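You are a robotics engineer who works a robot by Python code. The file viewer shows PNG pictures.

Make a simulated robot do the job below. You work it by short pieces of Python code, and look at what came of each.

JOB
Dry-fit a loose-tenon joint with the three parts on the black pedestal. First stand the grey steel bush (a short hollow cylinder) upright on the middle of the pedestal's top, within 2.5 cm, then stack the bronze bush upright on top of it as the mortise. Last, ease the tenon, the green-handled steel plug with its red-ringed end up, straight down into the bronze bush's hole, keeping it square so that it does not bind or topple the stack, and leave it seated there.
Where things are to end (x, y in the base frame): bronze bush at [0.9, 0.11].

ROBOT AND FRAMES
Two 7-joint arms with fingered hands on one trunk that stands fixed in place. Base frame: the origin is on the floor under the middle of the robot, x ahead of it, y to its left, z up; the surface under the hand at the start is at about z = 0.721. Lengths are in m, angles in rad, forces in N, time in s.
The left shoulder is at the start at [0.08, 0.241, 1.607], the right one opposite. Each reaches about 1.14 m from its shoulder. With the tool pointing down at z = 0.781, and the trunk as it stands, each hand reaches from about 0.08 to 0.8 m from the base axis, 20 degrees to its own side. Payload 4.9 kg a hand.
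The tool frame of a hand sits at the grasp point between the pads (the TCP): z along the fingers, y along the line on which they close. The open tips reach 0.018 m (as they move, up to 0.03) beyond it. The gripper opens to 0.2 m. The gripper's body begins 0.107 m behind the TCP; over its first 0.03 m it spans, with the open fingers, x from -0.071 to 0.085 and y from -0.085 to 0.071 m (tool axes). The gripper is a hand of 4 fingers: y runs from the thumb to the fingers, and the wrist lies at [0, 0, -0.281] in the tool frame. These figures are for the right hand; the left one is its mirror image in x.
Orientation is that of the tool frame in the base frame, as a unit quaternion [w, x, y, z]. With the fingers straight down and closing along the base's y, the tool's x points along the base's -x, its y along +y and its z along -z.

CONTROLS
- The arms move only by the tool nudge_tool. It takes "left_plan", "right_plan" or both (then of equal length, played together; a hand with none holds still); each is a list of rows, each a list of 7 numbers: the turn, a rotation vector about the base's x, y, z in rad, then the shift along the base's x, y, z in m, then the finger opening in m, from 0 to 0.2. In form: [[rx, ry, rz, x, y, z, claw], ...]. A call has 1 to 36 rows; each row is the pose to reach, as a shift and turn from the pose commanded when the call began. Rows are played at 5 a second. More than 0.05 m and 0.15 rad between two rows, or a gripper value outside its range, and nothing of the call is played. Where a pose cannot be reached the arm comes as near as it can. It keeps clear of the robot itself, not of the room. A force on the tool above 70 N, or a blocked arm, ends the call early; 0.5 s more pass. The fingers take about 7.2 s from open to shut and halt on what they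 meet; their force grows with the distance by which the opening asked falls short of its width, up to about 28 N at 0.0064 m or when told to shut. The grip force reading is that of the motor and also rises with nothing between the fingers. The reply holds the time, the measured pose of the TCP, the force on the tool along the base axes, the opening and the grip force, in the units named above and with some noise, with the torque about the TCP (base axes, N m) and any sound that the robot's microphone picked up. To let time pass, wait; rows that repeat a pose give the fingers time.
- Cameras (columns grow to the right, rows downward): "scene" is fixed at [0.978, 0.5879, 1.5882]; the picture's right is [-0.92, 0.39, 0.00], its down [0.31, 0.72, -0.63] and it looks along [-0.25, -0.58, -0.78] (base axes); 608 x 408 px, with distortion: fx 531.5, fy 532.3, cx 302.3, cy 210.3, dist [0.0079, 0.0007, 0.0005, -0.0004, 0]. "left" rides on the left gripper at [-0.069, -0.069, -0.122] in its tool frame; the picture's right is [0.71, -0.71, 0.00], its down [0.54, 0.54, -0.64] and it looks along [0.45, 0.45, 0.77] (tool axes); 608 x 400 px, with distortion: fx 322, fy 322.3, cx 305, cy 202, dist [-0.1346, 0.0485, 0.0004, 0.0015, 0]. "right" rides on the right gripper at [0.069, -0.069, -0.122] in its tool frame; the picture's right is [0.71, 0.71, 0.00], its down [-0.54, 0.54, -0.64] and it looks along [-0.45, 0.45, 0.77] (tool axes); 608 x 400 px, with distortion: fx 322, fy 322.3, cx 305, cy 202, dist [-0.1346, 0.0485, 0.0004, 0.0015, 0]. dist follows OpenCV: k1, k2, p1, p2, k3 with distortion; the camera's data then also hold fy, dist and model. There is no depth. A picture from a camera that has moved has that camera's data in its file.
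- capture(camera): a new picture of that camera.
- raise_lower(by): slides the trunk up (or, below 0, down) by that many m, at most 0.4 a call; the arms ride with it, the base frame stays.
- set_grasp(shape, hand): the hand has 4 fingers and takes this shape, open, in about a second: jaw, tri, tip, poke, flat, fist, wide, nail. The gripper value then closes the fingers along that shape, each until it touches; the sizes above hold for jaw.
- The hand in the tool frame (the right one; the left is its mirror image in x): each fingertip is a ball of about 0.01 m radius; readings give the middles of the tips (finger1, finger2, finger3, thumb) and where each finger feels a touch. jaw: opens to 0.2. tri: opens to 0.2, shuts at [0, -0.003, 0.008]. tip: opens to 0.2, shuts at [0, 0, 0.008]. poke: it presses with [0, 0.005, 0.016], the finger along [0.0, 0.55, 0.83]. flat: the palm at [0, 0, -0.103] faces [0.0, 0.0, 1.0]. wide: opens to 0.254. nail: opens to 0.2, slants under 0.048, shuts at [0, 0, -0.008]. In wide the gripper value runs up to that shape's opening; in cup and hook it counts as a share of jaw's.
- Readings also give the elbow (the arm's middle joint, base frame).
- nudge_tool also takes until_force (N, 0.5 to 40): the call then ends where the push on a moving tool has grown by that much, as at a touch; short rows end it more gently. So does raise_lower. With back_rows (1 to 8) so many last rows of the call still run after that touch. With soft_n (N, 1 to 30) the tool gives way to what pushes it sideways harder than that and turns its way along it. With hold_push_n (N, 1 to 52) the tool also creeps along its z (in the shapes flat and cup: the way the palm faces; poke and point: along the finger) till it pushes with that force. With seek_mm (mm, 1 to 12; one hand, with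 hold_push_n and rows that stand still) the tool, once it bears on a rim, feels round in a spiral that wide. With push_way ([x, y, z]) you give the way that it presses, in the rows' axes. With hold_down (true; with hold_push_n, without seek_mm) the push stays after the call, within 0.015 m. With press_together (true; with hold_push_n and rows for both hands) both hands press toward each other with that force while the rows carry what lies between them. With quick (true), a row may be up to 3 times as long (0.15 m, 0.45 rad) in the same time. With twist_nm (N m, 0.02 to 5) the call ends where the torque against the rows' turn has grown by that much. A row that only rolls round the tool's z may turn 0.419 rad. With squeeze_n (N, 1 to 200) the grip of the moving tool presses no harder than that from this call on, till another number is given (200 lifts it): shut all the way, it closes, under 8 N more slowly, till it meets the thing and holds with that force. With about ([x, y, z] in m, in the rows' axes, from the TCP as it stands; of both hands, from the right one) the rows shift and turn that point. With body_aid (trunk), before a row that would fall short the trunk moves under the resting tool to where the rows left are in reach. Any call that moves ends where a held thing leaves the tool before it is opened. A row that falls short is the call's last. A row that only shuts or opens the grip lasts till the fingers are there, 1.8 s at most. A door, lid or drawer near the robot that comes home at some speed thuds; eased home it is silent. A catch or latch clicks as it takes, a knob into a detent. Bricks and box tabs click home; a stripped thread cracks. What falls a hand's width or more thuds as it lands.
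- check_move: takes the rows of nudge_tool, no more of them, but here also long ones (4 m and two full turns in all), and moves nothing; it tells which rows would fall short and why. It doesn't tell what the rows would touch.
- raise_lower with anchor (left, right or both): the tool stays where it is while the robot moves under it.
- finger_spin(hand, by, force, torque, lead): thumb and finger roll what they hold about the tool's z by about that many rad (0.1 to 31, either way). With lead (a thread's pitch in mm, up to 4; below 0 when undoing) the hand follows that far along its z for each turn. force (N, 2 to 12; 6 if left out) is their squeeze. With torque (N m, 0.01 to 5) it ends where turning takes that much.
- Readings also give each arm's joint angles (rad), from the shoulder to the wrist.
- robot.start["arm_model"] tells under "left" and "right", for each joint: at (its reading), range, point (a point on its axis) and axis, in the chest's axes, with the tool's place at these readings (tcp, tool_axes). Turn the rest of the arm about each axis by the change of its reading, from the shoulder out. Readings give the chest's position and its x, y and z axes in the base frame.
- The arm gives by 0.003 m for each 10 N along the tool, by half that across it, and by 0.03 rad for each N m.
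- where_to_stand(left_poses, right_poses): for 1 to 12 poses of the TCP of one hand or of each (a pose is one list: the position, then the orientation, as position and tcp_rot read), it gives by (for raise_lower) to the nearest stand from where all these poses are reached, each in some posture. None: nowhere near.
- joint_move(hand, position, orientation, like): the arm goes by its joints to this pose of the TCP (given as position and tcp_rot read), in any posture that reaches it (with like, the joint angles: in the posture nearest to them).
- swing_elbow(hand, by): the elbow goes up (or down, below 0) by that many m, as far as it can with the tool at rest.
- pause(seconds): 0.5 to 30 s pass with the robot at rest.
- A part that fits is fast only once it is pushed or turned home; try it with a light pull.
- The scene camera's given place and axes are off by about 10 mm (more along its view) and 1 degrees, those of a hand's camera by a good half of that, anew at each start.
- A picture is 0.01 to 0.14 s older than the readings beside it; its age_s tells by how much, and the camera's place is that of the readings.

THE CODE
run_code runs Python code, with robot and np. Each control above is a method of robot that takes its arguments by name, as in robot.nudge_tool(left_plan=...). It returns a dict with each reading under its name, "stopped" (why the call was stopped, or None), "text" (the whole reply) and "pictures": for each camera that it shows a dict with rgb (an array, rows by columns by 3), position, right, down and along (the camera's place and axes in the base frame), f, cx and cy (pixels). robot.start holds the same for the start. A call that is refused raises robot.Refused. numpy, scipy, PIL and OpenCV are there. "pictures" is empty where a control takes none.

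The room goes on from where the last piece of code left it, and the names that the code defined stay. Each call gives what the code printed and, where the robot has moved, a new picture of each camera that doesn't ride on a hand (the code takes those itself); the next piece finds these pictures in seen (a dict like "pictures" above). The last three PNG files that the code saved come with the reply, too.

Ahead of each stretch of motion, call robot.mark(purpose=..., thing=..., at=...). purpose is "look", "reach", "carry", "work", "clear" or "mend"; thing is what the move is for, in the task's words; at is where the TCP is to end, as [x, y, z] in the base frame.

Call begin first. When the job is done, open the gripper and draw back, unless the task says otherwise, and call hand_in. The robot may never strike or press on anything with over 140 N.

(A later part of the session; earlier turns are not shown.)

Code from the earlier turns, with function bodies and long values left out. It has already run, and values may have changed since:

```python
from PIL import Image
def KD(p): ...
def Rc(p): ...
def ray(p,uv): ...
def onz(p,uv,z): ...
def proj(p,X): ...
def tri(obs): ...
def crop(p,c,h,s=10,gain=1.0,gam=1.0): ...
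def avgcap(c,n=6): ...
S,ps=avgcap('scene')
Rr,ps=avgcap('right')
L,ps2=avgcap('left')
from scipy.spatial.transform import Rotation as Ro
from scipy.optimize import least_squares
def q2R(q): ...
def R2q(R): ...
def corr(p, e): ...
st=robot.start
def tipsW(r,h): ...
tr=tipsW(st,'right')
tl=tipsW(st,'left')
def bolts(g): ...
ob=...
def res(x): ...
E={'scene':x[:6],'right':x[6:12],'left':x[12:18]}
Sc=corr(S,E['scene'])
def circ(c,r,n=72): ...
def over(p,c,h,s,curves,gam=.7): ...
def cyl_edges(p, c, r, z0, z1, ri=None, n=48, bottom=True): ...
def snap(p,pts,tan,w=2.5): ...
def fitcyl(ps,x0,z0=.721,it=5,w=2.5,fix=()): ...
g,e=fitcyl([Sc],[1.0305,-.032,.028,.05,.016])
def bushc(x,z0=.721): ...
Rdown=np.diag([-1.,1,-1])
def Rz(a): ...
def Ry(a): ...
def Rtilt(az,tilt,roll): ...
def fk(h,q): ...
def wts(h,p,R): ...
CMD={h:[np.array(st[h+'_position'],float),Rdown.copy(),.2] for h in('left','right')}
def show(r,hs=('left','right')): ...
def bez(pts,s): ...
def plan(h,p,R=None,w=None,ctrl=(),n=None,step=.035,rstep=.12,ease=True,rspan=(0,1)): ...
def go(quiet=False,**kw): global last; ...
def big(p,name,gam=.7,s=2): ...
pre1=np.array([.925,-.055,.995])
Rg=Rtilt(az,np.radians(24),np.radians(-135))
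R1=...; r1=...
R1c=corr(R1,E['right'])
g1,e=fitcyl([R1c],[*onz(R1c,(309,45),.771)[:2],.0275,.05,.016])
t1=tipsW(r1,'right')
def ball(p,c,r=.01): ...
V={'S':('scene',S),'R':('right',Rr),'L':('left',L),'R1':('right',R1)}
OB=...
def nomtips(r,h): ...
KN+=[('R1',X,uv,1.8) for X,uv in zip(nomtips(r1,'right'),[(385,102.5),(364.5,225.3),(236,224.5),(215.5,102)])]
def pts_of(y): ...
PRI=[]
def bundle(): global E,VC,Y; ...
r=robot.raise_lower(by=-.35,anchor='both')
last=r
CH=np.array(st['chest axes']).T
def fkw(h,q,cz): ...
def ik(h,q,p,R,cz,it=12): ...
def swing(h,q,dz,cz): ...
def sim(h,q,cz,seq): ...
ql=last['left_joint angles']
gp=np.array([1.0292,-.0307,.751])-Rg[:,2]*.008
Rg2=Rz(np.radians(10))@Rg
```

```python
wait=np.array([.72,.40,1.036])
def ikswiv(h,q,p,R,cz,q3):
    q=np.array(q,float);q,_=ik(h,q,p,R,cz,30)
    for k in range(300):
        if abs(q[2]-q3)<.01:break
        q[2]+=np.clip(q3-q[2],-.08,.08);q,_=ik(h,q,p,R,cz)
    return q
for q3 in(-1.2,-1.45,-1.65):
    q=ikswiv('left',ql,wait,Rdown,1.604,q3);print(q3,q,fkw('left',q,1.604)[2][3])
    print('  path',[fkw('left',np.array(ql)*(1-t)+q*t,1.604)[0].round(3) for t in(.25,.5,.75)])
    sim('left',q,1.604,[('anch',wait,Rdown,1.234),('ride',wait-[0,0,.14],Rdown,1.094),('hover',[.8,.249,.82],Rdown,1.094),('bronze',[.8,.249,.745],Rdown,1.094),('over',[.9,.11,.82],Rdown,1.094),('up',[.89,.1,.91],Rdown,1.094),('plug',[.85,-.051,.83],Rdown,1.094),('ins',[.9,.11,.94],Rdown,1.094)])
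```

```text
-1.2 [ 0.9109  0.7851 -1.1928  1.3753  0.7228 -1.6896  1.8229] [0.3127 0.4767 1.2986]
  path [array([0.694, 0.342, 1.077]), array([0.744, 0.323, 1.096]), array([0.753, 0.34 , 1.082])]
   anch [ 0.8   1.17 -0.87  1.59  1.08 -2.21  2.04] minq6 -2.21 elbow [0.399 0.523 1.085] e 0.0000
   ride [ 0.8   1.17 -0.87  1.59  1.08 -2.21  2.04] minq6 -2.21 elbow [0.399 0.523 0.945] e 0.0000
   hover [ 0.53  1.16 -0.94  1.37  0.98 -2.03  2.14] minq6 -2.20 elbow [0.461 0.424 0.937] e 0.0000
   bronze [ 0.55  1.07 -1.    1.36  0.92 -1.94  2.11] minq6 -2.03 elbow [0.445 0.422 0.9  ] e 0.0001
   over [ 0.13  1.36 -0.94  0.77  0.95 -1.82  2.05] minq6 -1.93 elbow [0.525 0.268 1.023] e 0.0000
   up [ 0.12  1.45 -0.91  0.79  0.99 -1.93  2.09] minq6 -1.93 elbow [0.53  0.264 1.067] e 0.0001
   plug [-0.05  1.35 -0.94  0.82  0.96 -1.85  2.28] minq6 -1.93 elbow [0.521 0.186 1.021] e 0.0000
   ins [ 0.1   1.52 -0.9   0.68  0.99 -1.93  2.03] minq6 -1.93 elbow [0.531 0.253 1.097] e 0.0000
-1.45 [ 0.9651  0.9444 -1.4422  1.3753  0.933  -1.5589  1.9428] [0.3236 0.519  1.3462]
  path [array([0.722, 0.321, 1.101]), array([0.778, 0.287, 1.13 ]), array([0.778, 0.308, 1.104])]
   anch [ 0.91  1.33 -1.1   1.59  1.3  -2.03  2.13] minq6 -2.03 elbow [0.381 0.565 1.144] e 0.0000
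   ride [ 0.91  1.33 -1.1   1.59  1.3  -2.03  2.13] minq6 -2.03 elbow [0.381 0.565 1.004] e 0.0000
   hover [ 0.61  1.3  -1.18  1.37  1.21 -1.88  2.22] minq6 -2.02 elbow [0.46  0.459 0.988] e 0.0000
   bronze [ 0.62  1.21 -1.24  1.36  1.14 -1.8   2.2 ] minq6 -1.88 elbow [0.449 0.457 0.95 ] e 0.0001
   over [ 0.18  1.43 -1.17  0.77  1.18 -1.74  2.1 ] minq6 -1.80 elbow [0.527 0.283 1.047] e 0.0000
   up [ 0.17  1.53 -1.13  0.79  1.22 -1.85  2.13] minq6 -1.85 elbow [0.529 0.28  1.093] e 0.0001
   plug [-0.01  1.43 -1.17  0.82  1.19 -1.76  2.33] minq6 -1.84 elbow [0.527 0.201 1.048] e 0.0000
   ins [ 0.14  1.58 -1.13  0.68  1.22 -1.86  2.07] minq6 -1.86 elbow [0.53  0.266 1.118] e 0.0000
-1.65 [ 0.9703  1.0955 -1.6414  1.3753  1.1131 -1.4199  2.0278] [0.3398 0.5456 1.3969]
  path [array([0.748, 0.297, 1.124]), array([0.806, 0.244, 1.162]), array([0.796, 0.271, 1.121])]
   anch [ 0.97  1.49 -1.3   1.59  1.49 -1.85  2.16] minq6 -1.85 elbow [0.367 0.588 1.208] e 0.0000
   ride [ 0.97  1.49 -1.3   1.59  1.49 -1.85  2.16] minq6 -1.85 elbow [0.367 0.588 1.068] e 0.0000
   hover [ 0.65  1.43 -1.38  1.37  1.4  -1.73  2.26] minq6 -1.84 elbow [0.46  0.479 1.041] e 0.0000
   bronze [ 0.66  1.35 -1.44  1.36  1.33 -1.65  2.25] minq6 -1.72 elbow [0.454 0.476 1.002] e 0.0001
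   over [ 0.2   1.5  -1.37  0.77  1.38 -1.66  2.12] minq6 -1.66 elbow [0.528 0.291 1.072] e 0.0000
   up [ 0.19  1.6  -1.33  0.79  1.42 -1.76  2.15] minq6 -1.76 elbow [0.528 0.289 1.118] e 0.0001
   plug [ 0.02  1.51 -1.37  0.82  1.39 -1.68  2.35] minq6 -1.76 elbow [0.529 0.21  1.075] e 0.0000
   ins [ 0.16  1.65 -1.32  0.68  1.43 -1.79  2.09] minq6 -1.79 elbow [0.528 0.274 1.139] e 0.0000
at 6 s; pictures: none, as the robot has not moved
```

```python
sim('right',st['right_joint angles'],1.606,[('pre1',pre1,Rg,1.606)]);print(r1['right_joint angles'])
for w_ in ([.72,.40,1.036],[.72,.46,1.036],[.78,.42,1.036]):
  for yaw in(-90,-45,0,30,45):
    sim('left',ql,1.604,[(str((w_,yaw)),w_,Rz(np.radians(yaw))@Rdown,1.604)])
```

```text
pre1 [-0.27  0.76  0.14  0.77 -0.08 -1.11  0.74] minq6 -1.90 elbow [ 0.41  -0.154  1.311] e 0.0000
[-0.281, 0.74, 0.152, 0.815, -0.082, -1.126, 0.735]
   ([0.72, 0.4, 1.036], -90) [ 0.34  0.51 -0.15  1.37  0.07 -1.87 -0.19] minq6 -2.00 elbow [0.322 0.32  1.233] e 0.0000
   ([0.72, 0.4, 1.036], -45) [ 0.25  0.5  -0.02  1.37  0.01 -1.88  0.55] minq6 -2.00 elbow [0.325 0.304 1.232] e 0.0000
   ([0.72, 0.4, 1.036], 0) [ 0.17  0.5   0.11  1.38 -0.06 -1.88  1.29] minq6 -2.00 elbow [0.329 0.288 1.232] e 0.0000
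   ([0.72, 0.4, 1.036], 30) [ 0.11  0.51  0.2   1.38 -0.1  -1.87  1.78] minq6 -2.00 elbow [0.332 0.278 1.233] e 0.0000
   ([0.72, 0.4, 1.036], 45) [ 0.08  0.51  0.25  1.38 -0.12 -1.87  2.02] minq6 -2.00 elbow [0.334 0.272 1.234] e 0.0000
   ([0.72, 0.46, 1.036], -90) [ 0.41  0.55 -0.13  1.31  0.07 -1.85 -0.28] minq6 -2.00 elbow [0.329 0.344 1.243] e 0.0000
   ([0.72, 0.46, 1.036], -45) [ 0.33  0.54  0.    1.31 -0.   -1.85  0.46] minq6 -2.00 elbow [0.334 0.328 1.242] e 0.0000
   ([0.72, 0.46, 1.036], 0) [ 0.24  0.55  0.13  1.31 -0.07 -1.85  1.19] minq6 -2.00 elbow [0.34  0.312 1.243] e 0.0000
   ([0.72, 0.46, 1.036], 30) [ 0.19  0.55  0.22  1.31 -0.12 -1.85  1.68] minq6 -2.00 elbow [0.344 0.301 1.244] e 0.0000
   ([0.72, 0.46, 1.036], 45) [ 0.16  0.55  0.27  1.31 -0.14 -1.84  1.93] minq6 -2.00 elbow [0.346 0.296 1.245] e 0.0000
   ([0.78, 0.42, 1.036], -90) [ 0.34  0.67 -0.16  1.1   0.1  -1.76 -0.19] minq6 -1.99 elbow [0.375 0.337 1.278] e 0.0000
   ([0.78, 0.42, 1.036], -45) [ 0.26  0.66 -0.02  1.1   0.01 -1.77  0.54] minq6 -1.99 elbow [0.379 0.321 1.277] e 0.0000
   ([0.78, 0.42, 1.036], 0) [ 0.19  0.66  0.11  1.11 -0.07 -1.77  1.28] minq6 -1.99 elbow [0.384 0.304 1.277] e 0.0000
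   ([0.78, 0.42, 1.036], 30) [ 0.14  0.67  0.2   1.11 -0.13 -1.76  1.77] minq6 -1.99 elbow [0.387 0.293 1.278] e 0.0000
   ([0.78, 0.42, 1.036], 45) [ 0.12  0.67  0.25  1.11 -0.16 -1.76  2.01] minq6 -1.99 elbow [0.389 0.288 1.279] e 0.0000
at 6 s; pictures: none, as the robot has not moved
```

```python
Rl=Rz(np.radians(-135))@Rdown
rows=plan('left',wait,Rl,.085,rstep=.135)
c=robot.check_move(left_plan=rows)['text'];print(len(rows),c)
if 'would fall short' not in c:
    robot.mark(purpose='reach',thing='bronze bush',at=list(map(float,wait)))
    r=go(left_plan=rows)
    if r['left_joint angles'][2]<-.1:
        r=robot.swing_elbow(hand='left',by=.16);last=r;show(r,['left'])
    L1,_=avgcap('left',3);big(L1,'a.png');l1=r
```

```text
22 every row is in reach
left fingertips at the last pose, as now bent (base frame): [[0.643, 0.322, 1.028], [0.798, 0.322, 1.028], [0.798, 0.477, 1.028], [0.643, 0.477, 1.028]]
t 11.7 stopped: None chest [0.0078, 0.0026, 1.6034]
   left_position: [0.7216, 0.3999, 1.0372]
   left_tcp_rot: [0.001, 0.923, 0.385, -0.003]
   left_contact_force: [0.5, -0.7, 0.1]
   left_moment: [0.01, -0.02, 0.0]
   left_width: 0.0842
   left_grip_force: 0.1
   left_shape: jaw
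   left_fingertips: [[-0.0523, 0.0004, 0.0076], [0.0001, 0.0525, 0.0084], [0.0514, 0.0001, 0.008], [0.0004, -0.0519, 0.0076]]
   left_joint angles: [0.422, 0.508, -0.265, 1.396, 0.136, -1.887, -0.925]
   left_elbow: [0.3138, 0.3344, 1.236]
   left joints allow a turn about the tool's z of: [2.618, -4.712]
   trunk travel left (down, up): [-0.622, 0.218]
cmd left [0.72  0.4   1.036] err [ 0.0016 -0.0001  0.0012] roterr [-0.0041  0.0048  0.005 ]
t 15.4 stopped: None chest [0.0089, 0.0008, 1.6033]
   left_position: [0.7208, 0.3978, 1.0359]
   left_tcp_rot: [0.003, 0.924, 0.383, 0.0]
   left_contact_force: [-0.2, 0.6, 0.8]
   left_moment: [-0.02, 0.02, 0.0]
   left_width: 0.0842
   left_grip_force: 0.0
   left_shape: jaw
   left_fingertips: [[-0.0523, 0.0004, 0.0076], [0.0001, 0.0525, 0.0084], [0.0514, 0.0001, 0.008], [0.0004, -0.0519, 0.0076]]
   left_joint angles: [-0.496, 1.08, 1.62, 1.403, -1.082, -1.452, -1.737]
   left_elbow: [0.4474, 0.0904, 1.3898]
   trunk travel left (down, up): [-0.622, 0.218]
at 15 s; pictures: scene, a.png
```

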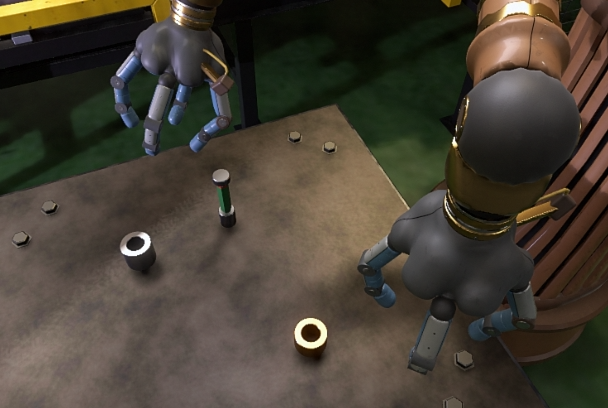

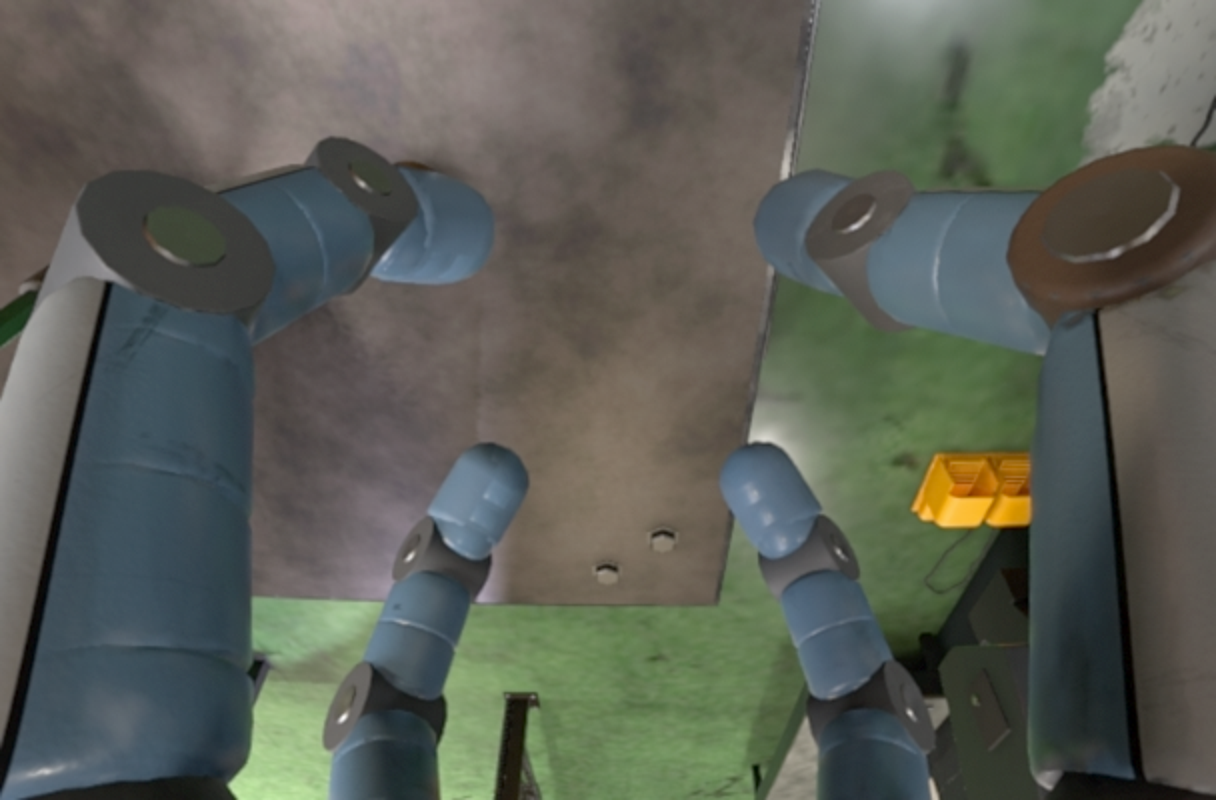

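```python
ql=last['left_joint angles'];qr=last['right_joint angles']
def gap(ql,qr,cz):
    out=[]
    for h,q in(('left',ql),('right',qr)):
        p,R,pt=fkw(h,q,cz);ch=[pt[1],pt[3],pt[4],pt[5],p]
        out.append(np.vstack([np.linspace(a,b_,15) for a,b_ in zip(ch,ch[1:])]))
    return np.linalg.norm(out[0][:,None]-out[1][None],axis=2).min()
qa=sim('left',ql,1.604,[('anch',wait,Rl,1.094)])
qb=sim('left',ql,1.604,[('anch',wait,Rl,1.204)])
qq=qr;cz=1.604
for sq in [('anch',pre1,Rg,1.094),('grasp',gp,Rg,1.094),('place',[.9,.11,.76],Rg2,1.094),('up',[.895,.11,.84],Rg2,1.094),('up2',[.93,0,.94],Rg,1.094),('away',[.93,-.33,.97],Rz(-.3)@Rg,1.094)]:
    qq=sim('right',qq,cz,[sq]);cz=1.094;print(gap(qa,qq,cz),gap(qb,qq,cz))
q=qb
for sq in [('hover',[.8,.249,.82],Rl,1.094),('bronze',[.8,.249,.745],Rl,1.094),('over',[.9,.11,.82],Rl,1.094),('up',[.89,.1,.91],Rl,1.094),('plug',[.85,-.051,.83],Rl,1.094),('ins',[.9,.11,.94],Rl,1.094)]:
    q=sim('left',q,1.094,[sq]);print(gap(q,qq,1.094))
```

```text
anch [-0.42  1.64  1.14  1.47 -1.6  -2.01 -1.85] minq6 -2.01 elbow [0.503 0.093 1.141] e 0.0000
   anch [-0.47  1.5   1.24  1.57 -1.5  -1.9  -1.86] minq6 -1.90 elbow [0.498 0.075 1.185] e 0.0000
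   anch [-0.28  1.23  0.13  1.16 -0.13 -1.96  0.71] minq6 -1.96 elbow [ 0.501 -0.123  0.982] e 0.0000
0.24403546426084774 0.20620297560557016
   grasp [-0.25  1.26  0.14  0.46 -0.12 -1.3   0.76] minq6 -1.91 elbow [ 0.508 -0.138  0.996] e 0.0000
0.27203801837395236 0.2260526830665702
   place [-0.46  0.95  0.11  1.09 -0.08 -1.62  0.75] minq6 -1.62 elbow [ 0.432 -0.071  0.869] e 0.0000
0.26194944119366087 0.2073344012255905
   up [-0.46  1.03  0.1   1.13 -0.09 -1.74  0.75] minq6 -1.74 elbow [ 0.447 -0.063  0.901] e 0.0000
0.21970542169164103 0.17096166241070151
   up2 [-0.35  1.17  0.13  1.11 -0.15 -1.86  0.77] minq6 -1.86 elbow [ 0.486 -0.098  0.959] e 0.0000
0.2290642826026313 0.185628524875468
   away [-0.01  1.17  0.2   1.23 -0.19 -1.96  0.64] minq6 -1.97 elbow [ 0.51  -0.246  0.957] e 0.0000
0.379969804937716 0.3384698056038187
   hover [-0.63  1.4   1.33  1.37 -1.36 -1.77 -1.49] minq6 -1.89 elbow [0.464 0.016 1.029] e 0.0000
0.2665240553699609
   bronze [-0.63  1.32  1.4   1.36 -1.29 -1.68 -1.47] minq6 -1.76 elbow [0.457 0.018 0.991] e 0.0001
0.2634813463360126
   over [-0.52  1.49  1.33  0.77 -1.34 -1.67 -1.01] minq6 -1.69 elbow [0.49  0.056 1.067] e 0.0000
0.31701720049474563
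   up [-0.54  1.59  1.29  0.79 -1.38 -1.78 -1.02] minq6 -1.78 elbow [0.486 0.047 1.113] e 0.0001
0.32320422991283954
   plug [-0.74  1.49  1.33  0.82 -1.35 -1.69 -0.83] minq6 -1.77 elbow [ 0.438 -0.031  1.069] e 0.0000
0.20990479038186868
   ins [-0.48  1.64  1.29  0.68 -1.39 -1.8  -0.98] minq6 -1.80 elbow [0.496 0.073 1.135] e 0.0000
0.3495942401569605
at 15 s; pictures: none, as the robot has not moved
```

```python
robot.mark(purpose='reach',thing='grey steel bush',at=[1.026,-.031,.76])
r=robot.raise_lower(by=-.40,anchor='both');show(r);last=r
cz=r['chest position'][2]
sim('left',r['left_joint angles'],cz,[('anch',wait,Rl,1.104)]);sim('right',r['right_joint angles'],cz,[('anch',pre1,Rg,1.104),('grasp',gp,Rg,1.104)])
```

```text
t 21.9 stopped: None chest [0.0073, 0.0007, 1.2072]
   left_position: [0.7198, 0.4, 1.0377]
   left_tcp_rot: [0.001, 0.924, 0.383, -0.002]
   left_contact_force: [0.6, 0.2, -0.5]
   left_moment: [0.03, 0.0, -0.01]
   left_width: 0.0842
   left_grip_force: 0.1
   left_shape: jaw
   left_fingertips: [[-0.0523, 0.0004, 0.0076], [0.0001, 0.0525, 0.0084], [0.0514, 0.0001, 0.008], [0.0004, -0.0519, 0.0076]]
   left_joint angles: [-0.475, 1.506, 1.239, 1.588, -1.503, -1.902, -1.874]
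   left_elbow: [0.4942, 0.0734, 1.1943]
   right_position: [0.9227, -0.0557, 0.996]
   right_tcp_rot: [0.058, 0.858, 0.469, 0.199]
   right_contact_force: [-0.5, -0.1, -1.1]
   right_moment: [0.03, 0.01, -0.03]
   right_width: 0.0852
   right_grip_force: 0.1
   right_shape: jaw
   right_fingertips: [[0.0516, -0.001, 0.0078], [0.0006, 0.0517, 0.0077], [-0.0514, 0.0003, 0.0083], [-0.0009, -0.0515, 0.0079]]
   right_joint angles: [-0.293, 1.038, 0.133, 1.264, -0.115, -1.868, 0.712]
   right_elbow: [0.4709, -0.1322, 1.0184]
   trunk travel left (down, up): [-0.222, 0.618]
   anch [-0.43  1.63  1.15  1.48 -1.59 -1.99 -1.85] minq6 -1.99 elbow [0.502 0.09  1.147] e 0.0000
   anch [-0.28  1.21  0.12  1.17 -0.12 -1.95  0.71] minq6 -1.95 elbow [ 0.499 -0.124  0.984] e 0.0001
   grasp [-0.25  1.26  0.13  0.44 -0.12 -1.28  0.76] minq6 -1.90 elbow [ 0.508 -0.139  1.005] e 0.0000
at 22 s; pictures: scene
```

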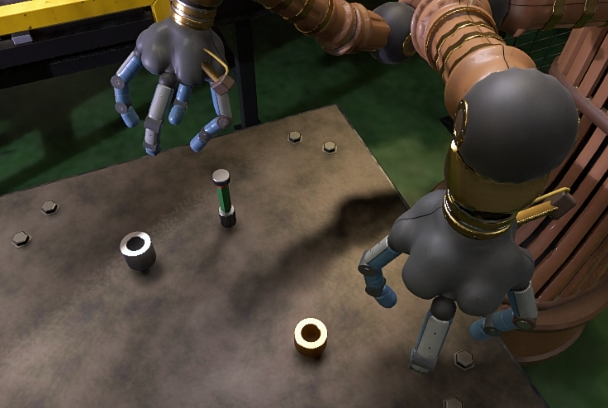

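```python
r=robot.raise_lower(by=-.10,anchor='both');show(r);last=r
hov=gp+[-.002,0,.05]
rows=plan('right',hov,Rg,.078,ctrl=[hov+[-.012,-.002,.06]],step=.03)
c=robot.check_move(right_plan=rows+[[0,0,0,*map(float,gp-CMD['right'][0]),.078]])['text'];print(len(rows),c)
if 'would fall short' not in c and r['stopped'] is None and 'out of reach' not in r['text']:
    r=go(right_plan=rows);r2=r
    R2,_=avgcap('right',3);S2,_=avgcap('scene',3)
    R2c=corr(R2,E['right'])
    Image.fromarray(over(R2c,(304,150),150,3,bushc([Y[13],Y[14],.0275,.05,.016])+[ball(R2c,t) for t in nomtips(r,'right')],.6)).save('a.png')
```

```text
t 24.1 stopped: None chest [0.0065, 0.0006, 1.1023]
   left_position: [0.7194, 0.3999, 1.0377]
   left_tcp_rot: [0.001, 0.924, 0.383, -0.002]
   left_contact_force: [0.0, -1.1, -0.1]
   left_moment: [-0.03, 0.0, -0.05]
   left_width: 0.0842
   left_grip_force: 0.1
   left_shape: jaw
   left_fingertips: [[-0.0523, 0.0004, 0.0076], [0.0001, 0.0525, 0.0084], [0.0514, 0.0001, 0.008], [0.0004, -0.0519, 0.0076]]
   left_joint angles: [-0.435, 1.637, 1.145, 1.492, -1.604, -2.0, -1.864]
   left_elbow: [0.5032, 0.0884, 1.1492]
   right_position: [0.9225, -0.0559, 0.9962]
   right_tcp_rot: [0.059, 0.858, 0.47, 0.199]
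   right_contact_force: [-0.3, 0.4, 0.1]
   right_moment: [-0.02, 0.0, 0.0]
   right_width: 0.0852
   right_grip_force: 0.1
   right_shape: jaw
   right_fingertips: [[0.0516, -0.001, 0.0078], [0.0006, 0.0517, 0.0077], [-0.0514, 0.0003, 0.0083], [-0.0009, -0.0515, 0.0079]]
   right_joint angles: [-0.284, 1.206, 0.12, 1.199, -0.124, -1.97, 0.712]
   right_elbow: [0.4972, -0.1259, 0.9817]
   trunk travel left (down, up): [-0.122, 0.718]
9 every row is in reach
right fingertips at the last pose, as now bent (base frame): [[1.052, 0.012, 0.766], [1.068, -0.06, 0.766], [1.003, -0.075, 0.736], [0.987, -0.003, 0.736]]
t 26.2 stopped: None chest [0.0069, 0.0006, 1.1023]
   right_position: [1.0228, -0.0321, 0.8072]
   right_tcp_rot: [0.059, 0.858, 0.469, 0.2]
   right_contact_force: [0.4, 0.3, 0.0]
   right_moment: [-0.02, -0.02, 0.0]
   right_width: 0.0782
   right_grip_force: 0.1
   right_shape: jaw
   right_fingertips: [[0.0487, -0.0003, 0.0083], [-0.0002, 0.0485, 0.0079], [-0.0484, -0.0001, 0.0075], [0.0002, -0.0488, 0.0073]]
   right_joint angles: [-0.257, 1.244, 0.129, 0.604, -0.113, -1.419, 0.75]
   right_elbow: [0.5042, -0.1345, 0.9996]
   right joints allow a turn about the tool's z of: [2.269, -3.84]
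   trunk travel left (down, up): [-0.122, 0.718]
cmd right [ 1.024  -0.0314  0.8083] err [-0.0012 -0.0007 -0.0011] roterr [-0.0004 -0.0014 -0.0005]
at 27 s; pictures: scene, a.png
```

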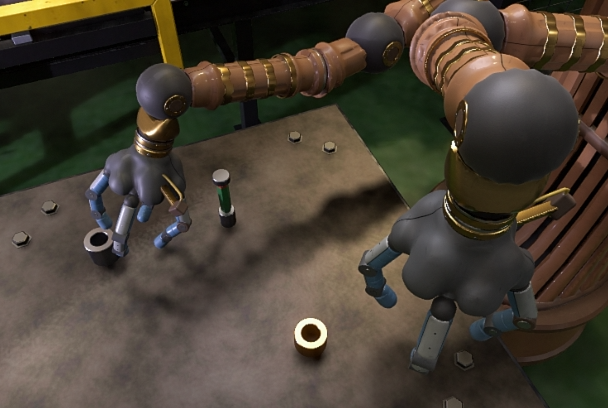

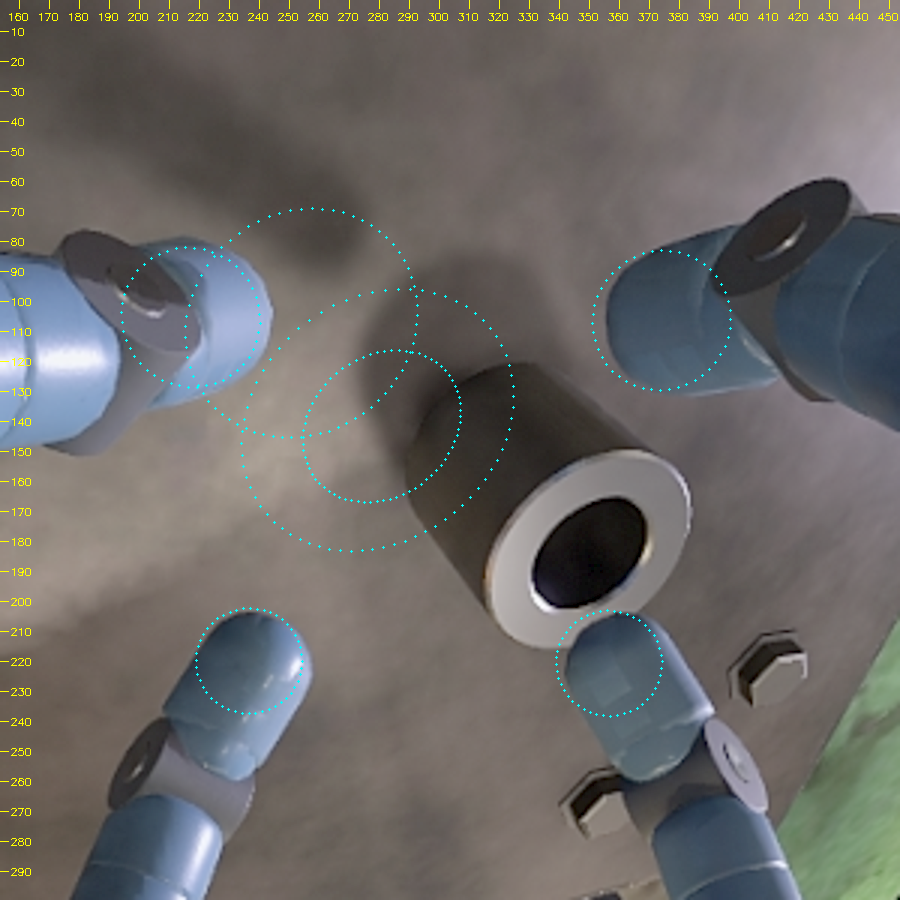

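```python
import time
print(r2['text'])
time.sleep(1)
R2b,_=avgcap('right',3);S2b,_=avgcap('scene',3)
print('diff',np.abs(R2b['rgb'].astype(int)-R2['rgb']).mean())
R2c=corr(R2b,E['right']);S2c=corr(S2b,E['scene'])
a=onz(R2c,(350,184),.771);print(a,onz(S2c,(98,239),.771))
g2,e=fitcyl([R2c],[a[0],a[1],.0275,.05,.016],w=4);print(g2,e)
plc=[circ([Y[7],Y[8],z],.0155,36) for z in(.721,.757,.848,.859)]
Image.fromarray(np.hstack([over(R2c,(340,170),70,4,bushc(g2),.6),over(S2c,(105,245),35,8,bushc(g2))])).save('a.png')
Image.fromarray(np.hstack([over(S2c,(224,198),35,7,plc),over(S2c,(310,338),35,7,bushc([Y[10],Y[11],.0275,.033,.016]))])).save('b.png')
big(R2b,'c.png',.6)
```

```text
t: 26.2
left_position: [0.7194, 0.3997, 1.0372]
left_tcp_rot: [0.001, 0.924, 0.383, -0.002]
left_contact_force: [0.6, -1.0, 0.1]
left_moment: [-0.02, 0.01, -0.02]
left_width: 0.0842
left_grip_force: 0.1
left_shape: jaw
left_fingertips: [[-0.0523, 0.0004, 0.0076], [0.0001, 0.0525, 0.0084], [0.0514, 0.0001, 0.008], [0.0004, -0.0519, 0.0076]]
left_joint angles: [-0.435, 1.635, 1.145, 1.494, -1.604, -1.998, -1.864]
left_elbow: [0.5032, 0.0884, 1.1492]
right_position: [1.0228, -0.0321, 0.8072]
right_tcp_rot: [0.059, 0.858, 0.469, 0.2]
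right_contact_force: [0.4, 0.3, 0.0]
right_moment: [-0.02, -0.02, 0.0]
right_width: 0.0782
right_grip_force: 0.1
right_shape: jaw
right_fingertips: [[0.0487, -0.0003, 0.0083], [-0.0002, 0.0485, 0.0079], [-0.0484, -0.0001, 0.0075], [0.0002, -0.0488, 0.0073]]
right_joint angles: [-0.257, 1.244, 0.129, 0.604, -0.113, -1.419, 0.75]
right_elbow: [0.5042, -0.1345, 0.9996]
right joints allow a turn about the tool's z of: [2.269, -3.84]
trunk travel left (down, up): [-0.122, 0.718]
chest position: [0.0069, 0.0006, 1.1023]
chest axes: [[1.0, 0.0, -0.0062], [0.0, 1.0, -0.0006], [0.0062, 0.0006, 1.0]]
diff 2.7480729166666666
[ 1.0875 -0.0633  0.771 ] [ 1.0897 -0.0665  0.771 ]
[ 1.0895 -0.0649  0.028   0.0486  0.0159] 0.3946058546546641
at 27 s; pictures: a.png, b.png, c.png
```

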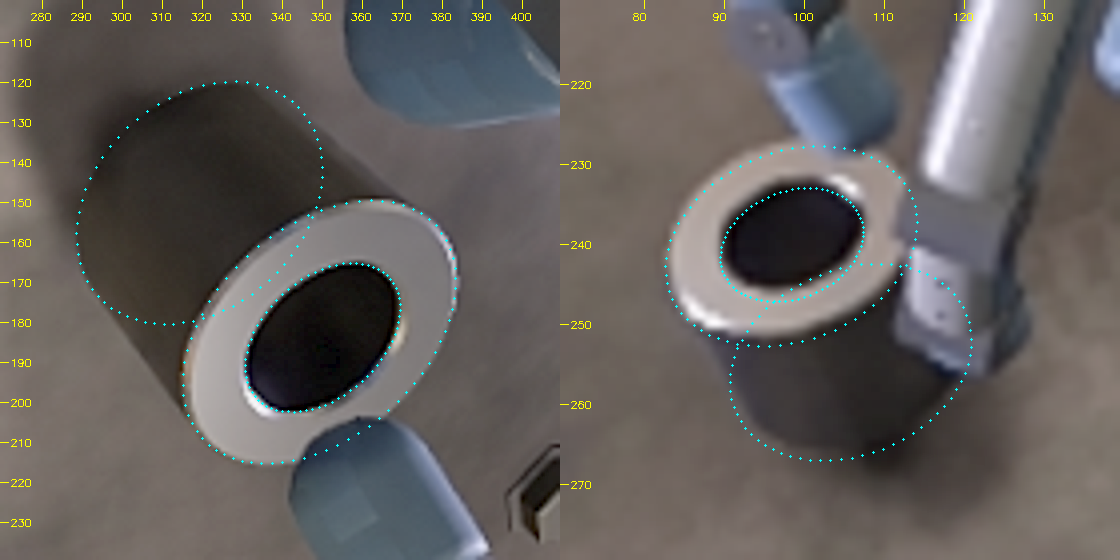

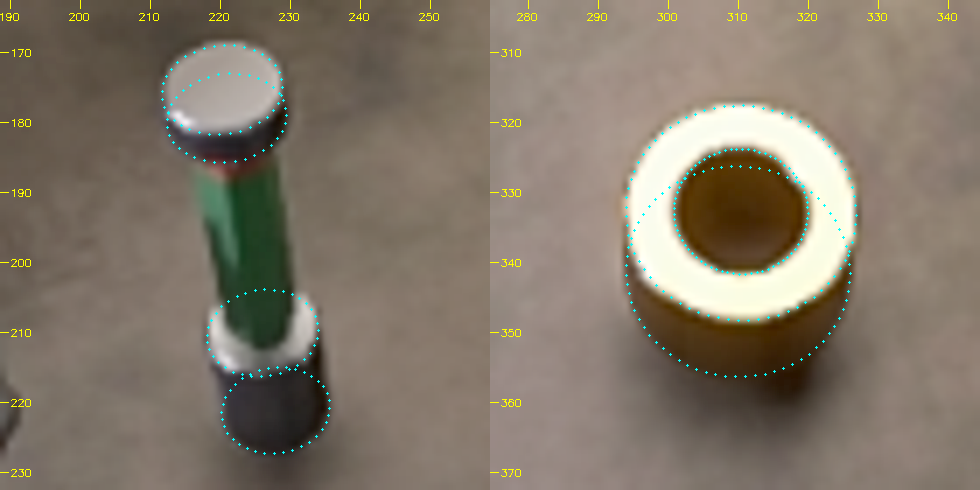

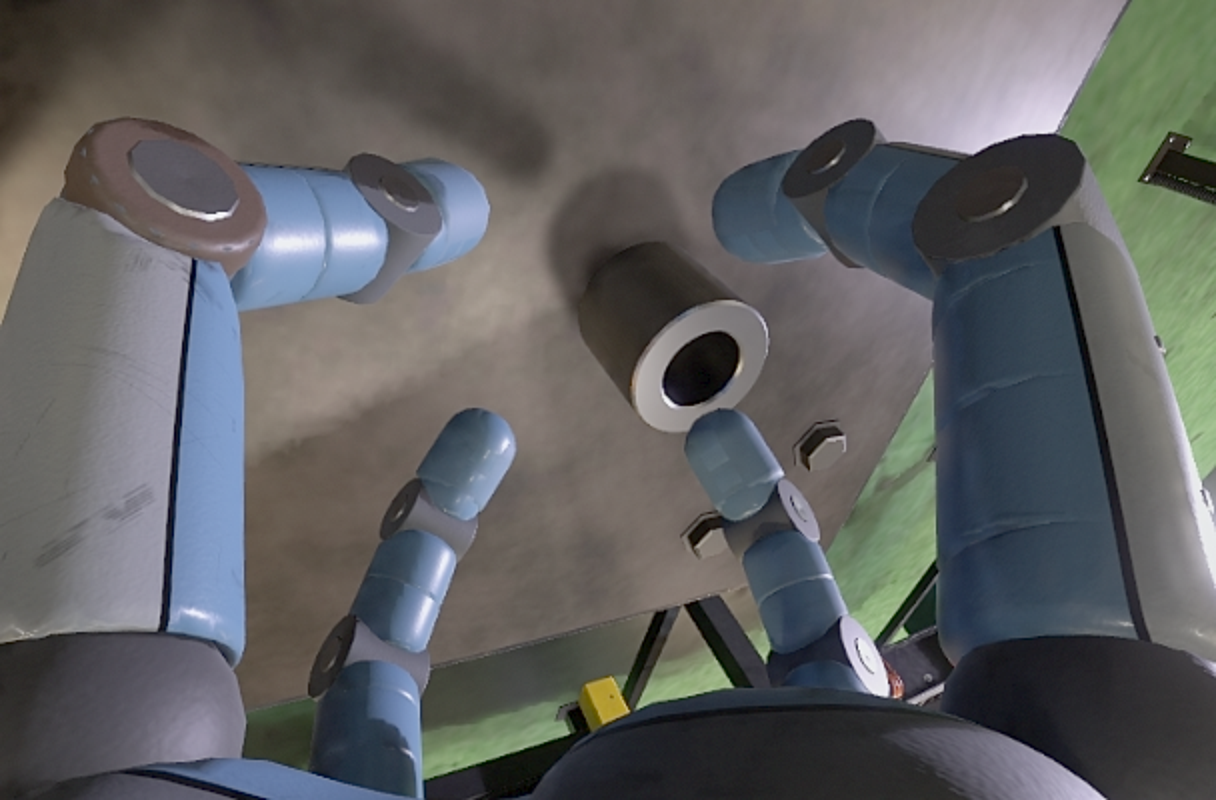

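```python
g2s,e=fitcyl([S2c],[1.0897,-.0665,.0275,.0497,.016],fix=(2,3));print(g2s,e)
B=bolts(Y[:7]);print(proj(R2c,[B[1,-1,0],B[1,-1,1]]))
V['R2']=('right',R2b)
OB+=[('R2','Gt',tuple(proj(R2c,[g2[0],g2[1],.721+g2[3]])[0]),.4),('R2','Gb',tuple(proj(R2c,[g2[0],g2[1],.721])[0]),.8),('S','Gt',tuple(proj(S2c,[g2s[0],g2s[1],.721+g2s[3]])[0]),.3),('R2',(1,-1,1),(412.8,225.3),1.)]
KN+=[('R2',X,uv,1.8) for X,uv in zip(nomtips(r2,'right'),[(379,107),(359.7,221.5),(240,221),(220.5,103.5)])]
bundle()
G=Y[17:19].copy()
az2=np.arctan2(G[1]+.2405,G[0]-.081)
for t in(35,36,37,38):
    R=Rtilt(az2,np.radians(t),np.radians(-135));p=np.r_[G,.7495]-R[:,2]*.008
    sim('right',last['right_joint angles'],1.102,[(t,p,R,1.102)])
    print(robot.check_move(right_plan=plan('right',p,R,ctrl=[p+[0,0,.07],p+[0,0,.06]],n=14))['text'])
R2c=corr(R2b,E['right'])
Image.fromarray(over(R2c,(304,170),130,4,bushc([*G,.0275,.05,.016])+[ball(R2c,t) for t in nomtips(r2,'right')]+[[B[1,-1,0],B[1,-1,1]]],.6)).save('a.png')
```

```text
[ 1.0891 -0.0668  0.0275  0.0497  0.016 ] 0.5000723713619533
[[354.76   270.6753]
 [411.0341 226.2254]]
cost 24.735245471817997 n 84 max 1.8869304271063492 119
{'scene': array([ 0.0097,  0.0098,  0.003 ,  0.0119, -0.0076,  0.0072]), 'right': array([ 0.0009,  0.0057,  0.0018,  0.0005, -0.0101,  0.0046]), 'left': array([-0.002 ,  0.0005,  0.0031,  0.0024,  0.0029, -0.0004])}
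ped [ 0.904   0.1101 -0.0001  0.3297  0.3296  0.0601  0.7306] [0.0008 0.0008 0.0019 0.0007 0.0007 0.0004 0.0011]
plug [ 0.8491 -0.051   0.8588] [0.0007 0.0007 0.001 ]
bronze [0.7993 0.2491 0.7537] [0.001  0.001  0.0013]
grey [ 1.0291 -0.0305  0.77  ] [0.0008 0.0008 0.0009]
top [0.7211] [0.001]
G [ 1.0887 -0.0657] [0.0009 0.0009]
B [0.9  0.11] [0.1 0.1]
{'R': array([-0.    , -0.0001, -0.0001, -0.    , -0.0003,  0.0001]), 'L': array([-0.    ,  0.    ,  0.0001,  0.0002,  0.0002, -0.    ]), 'R1': array([ 0.    , -0.0001, -0.0002, -0.0005, -0.0008,  0.0001]), 'R2': array([ 0.0001,  0.0006,  0.0001,  0.001 ,  0.0003, -0.0002])}
   35 [-0.19  1.33  0.13  0.23 -0.12 -0.94  0.77] minq6 -1.38 elbow [ 0.519 -0.163  1.033] e 0.0000
right hand would fall short: row 6, 7, 8, 9, 10 (row 6: the arm is stretched; short by 0.005 m and 0.0 rad; another posture of the arm reaches the last pose; with body_aid the robot looks for a place from which the rows are in reach)
right fingertips at the last pose, as now bent (base frame): [[1.109, -0.027, 0.77], [1.121, -0.096, 0.77], [1.065, -0.105, 0.73], [1.053, -0.037, 0.73]]
   36 [-0.2   1.25  0.14  0.38 -0.11 -1.    0.75] minq6 -1.39 elbow [ 0.512 -0.16   1.   ] e 0.0000
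right hand would fall short: row 7, 8, 9 (row 7: the arm is stretched; short by 0.011 m and 0.017 rad; another posture of the arm reaches the last pose; with body_aid the robot looks for a place from which the rows are in reach)
right fingertips at the last pose, as now bent (base frame): [[1.109, -0.027, 0.77], [1.121, -0.096, 0.77], [1.065, -0.105, 0.729], [1.053, -0.037, 0.729]]
   37 [-0.2   1.21  0.14  0.45 -0.11 -1.02  0.75] minq6 -1.39 elbow [ 0.508 -0.159  0.983] e 0.0000
right hand would fall short: row 7, 8 (row 7: the arm is stretched; short by 0.005 m and 0.0 rad; another posture of the arm reaches the last pose; with body_aid the robot looks for a place from which the rows are in reach)
right fingertips at the last pose, as now bent (base frame): [[1.108, -0.028, 0.771], [1.12, -0.096, 0.771], [1.066, -0.105, 0.729], [1.054, -0.037, 0.729]]
   38 [-0.21  1.18  0.14  0.51 -0.1  -1.02  0.75] minq6 -1.39 elbow [ 0.503 -0.158  0.97 ] e 0.0000
every row is in reach
right fingertips at the last pose, as now bent (base frame): [[1.108, -0.028, 0.771], [1.12, -0.096, 0.771], [1.066, -0.105, 0.728], [1.054, -0.037, 0.728]]
at 27 s; pictures: scene, a.png
```

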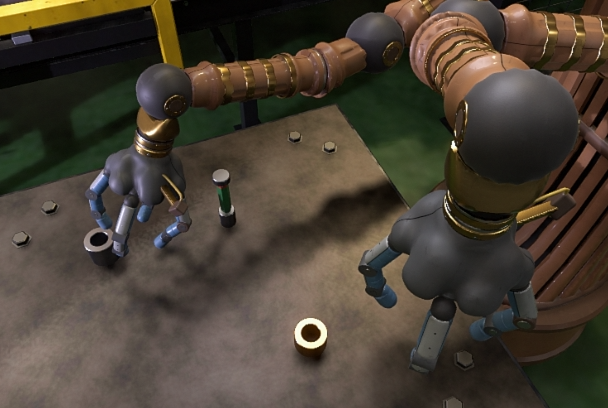

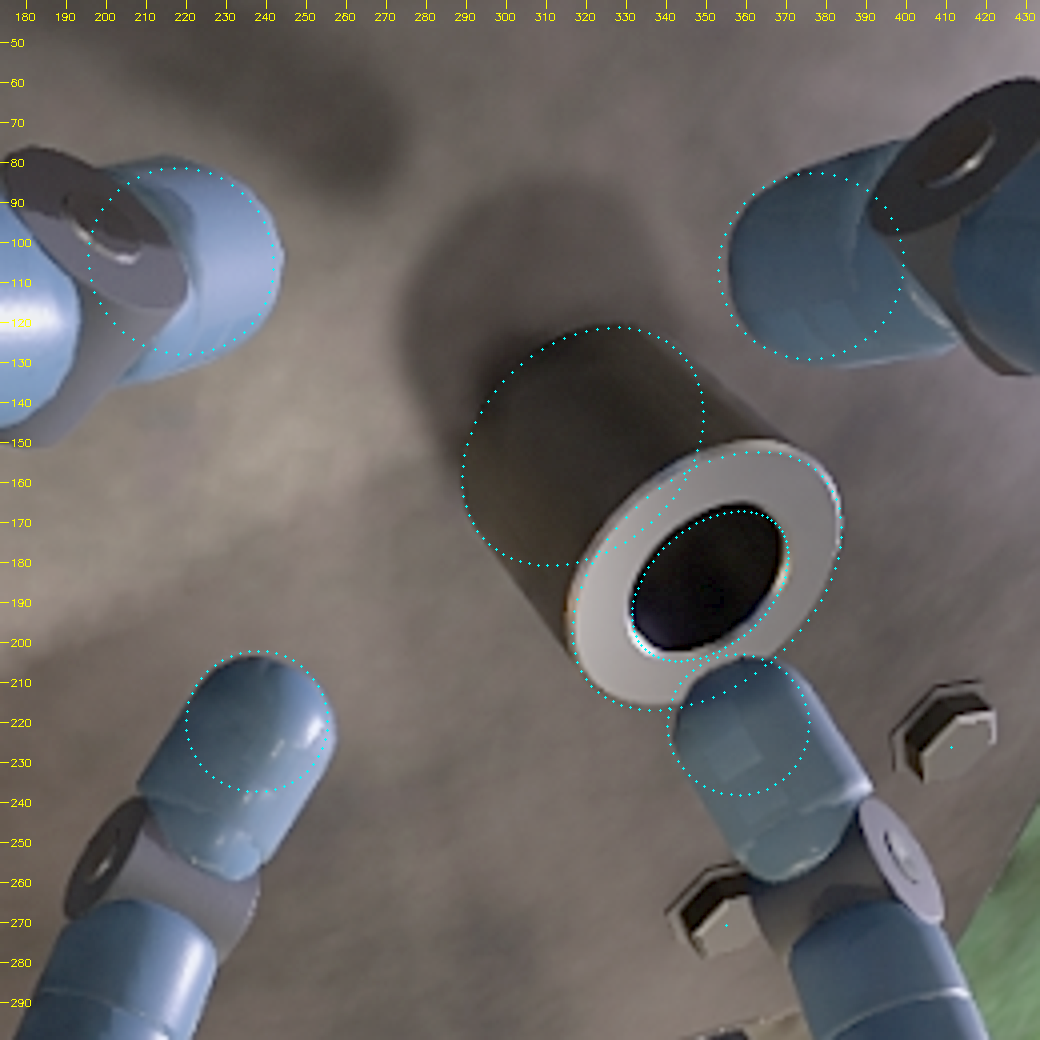

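```python
Rg=Rtilt(az2,np.radians(36.2),np.radians(-135))
gp=np.r_[G,.7495]-Rg[:,2]*.008
hov=gp+[.0005,.0005,.03]
rows=plan('right',hov,Rg,.078,ctrl=[hov+[-.008,0,.03]],n=9,rspan=(0,.68))
def tipgap(h,rows,c,r,ztop):
    m=9
    for row in rows:
        R=Ro.from_rotvec(row[:3]).as_matrix()@CMD[h][1];a=row[6]/2+.01
        T=CMD[h][0]+row[3:6]+np.array([[a,0,.008],[0,a,.008],[-a,0,.008],[0,-a,.008]])@R.T
        d=np.hypot(np.maximum(np.linalg.norm(T[:,:2]-c,axis=1)-r,0),np.maximum(T[:,2]-ztop,0))-.01;m=min(m,d.min())
    return m
c=robot.check_move(right_plan=rows)['text'];m=tipgap('right',rows,G,.0275,.771);print(c,m)
if 'would fall short' not in c and m>.004:
    robot.mark(purpose='reach',thing='grey steel bush',at=list(map(float,gp)))
    r=go(right_plan=rows);r3=r
    R3,_=avgcap('right',3);S3,_=avgcap('scene',3)
    R3c=corr(R3,E['right']);S3c=corr(S3,E['scene'])
    Image.fromarray(np.hstack([over(R3c,(304,170),120,4,bushc([*G,.0275,.049,.016])+[ball(R3c,t) for t in nomtips(r,'right')],.6),over(S3c,(105,240),40,12,bushc([*G,.0275,.049,.016])+[ball(S3c,t) for t in nomtips(r,'right')],.6)])).save('a.png')
```

```text
every row is in reach
right fingertips at the last pose, as now bent (base frame): [[1.109, -0.027, 0.8], [1.121, -0.095, 0.8], [1.066, -0.105, 0.759], [1.054, -0.037, 0.759]] 0.0063429509076324535
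t 29.4 stopped: None chest [0.0069, 0.0005, 1.1023]
   right_position: [1.0816, -0.0671, 0.787]
   right_tcp_rot: [0.092, 0.843, 0.439, 0.296]
   right_contact_force: [0.3, 0.6, -0.5]
   right_moment: [0.0, 0.03, 0.01]
   right_width: 0.0782
   right_grip_force: 0.0
   right_shape: jaw
   right_fingertips: [[0.0487, -0.0003, 0.0083], [-0.0002, 0.0485, 0.0079], [-0.0484, -0.0001, 0.0075], [0.0002, -0.0488, 0.0073]]
   right_joint angles: [-0.209, 1.206, 0.138, 0.557, -0.105, -1.126, 0.742]
   right_elbow: [0.5047, -0.1543, 0.9814]
   right joints allow a turn about the tool's z of: [2.443, -4.014]
   trunk travel left (down, up): [-0.122, 0.718]
cmd right [ 1.0845 -0.066   0.786 ] err [-0.0029 -0.0011  0.001 ] roterr [0.0021 0.0017 0.0038]
at 29 s; pictures: scene, a.png
```

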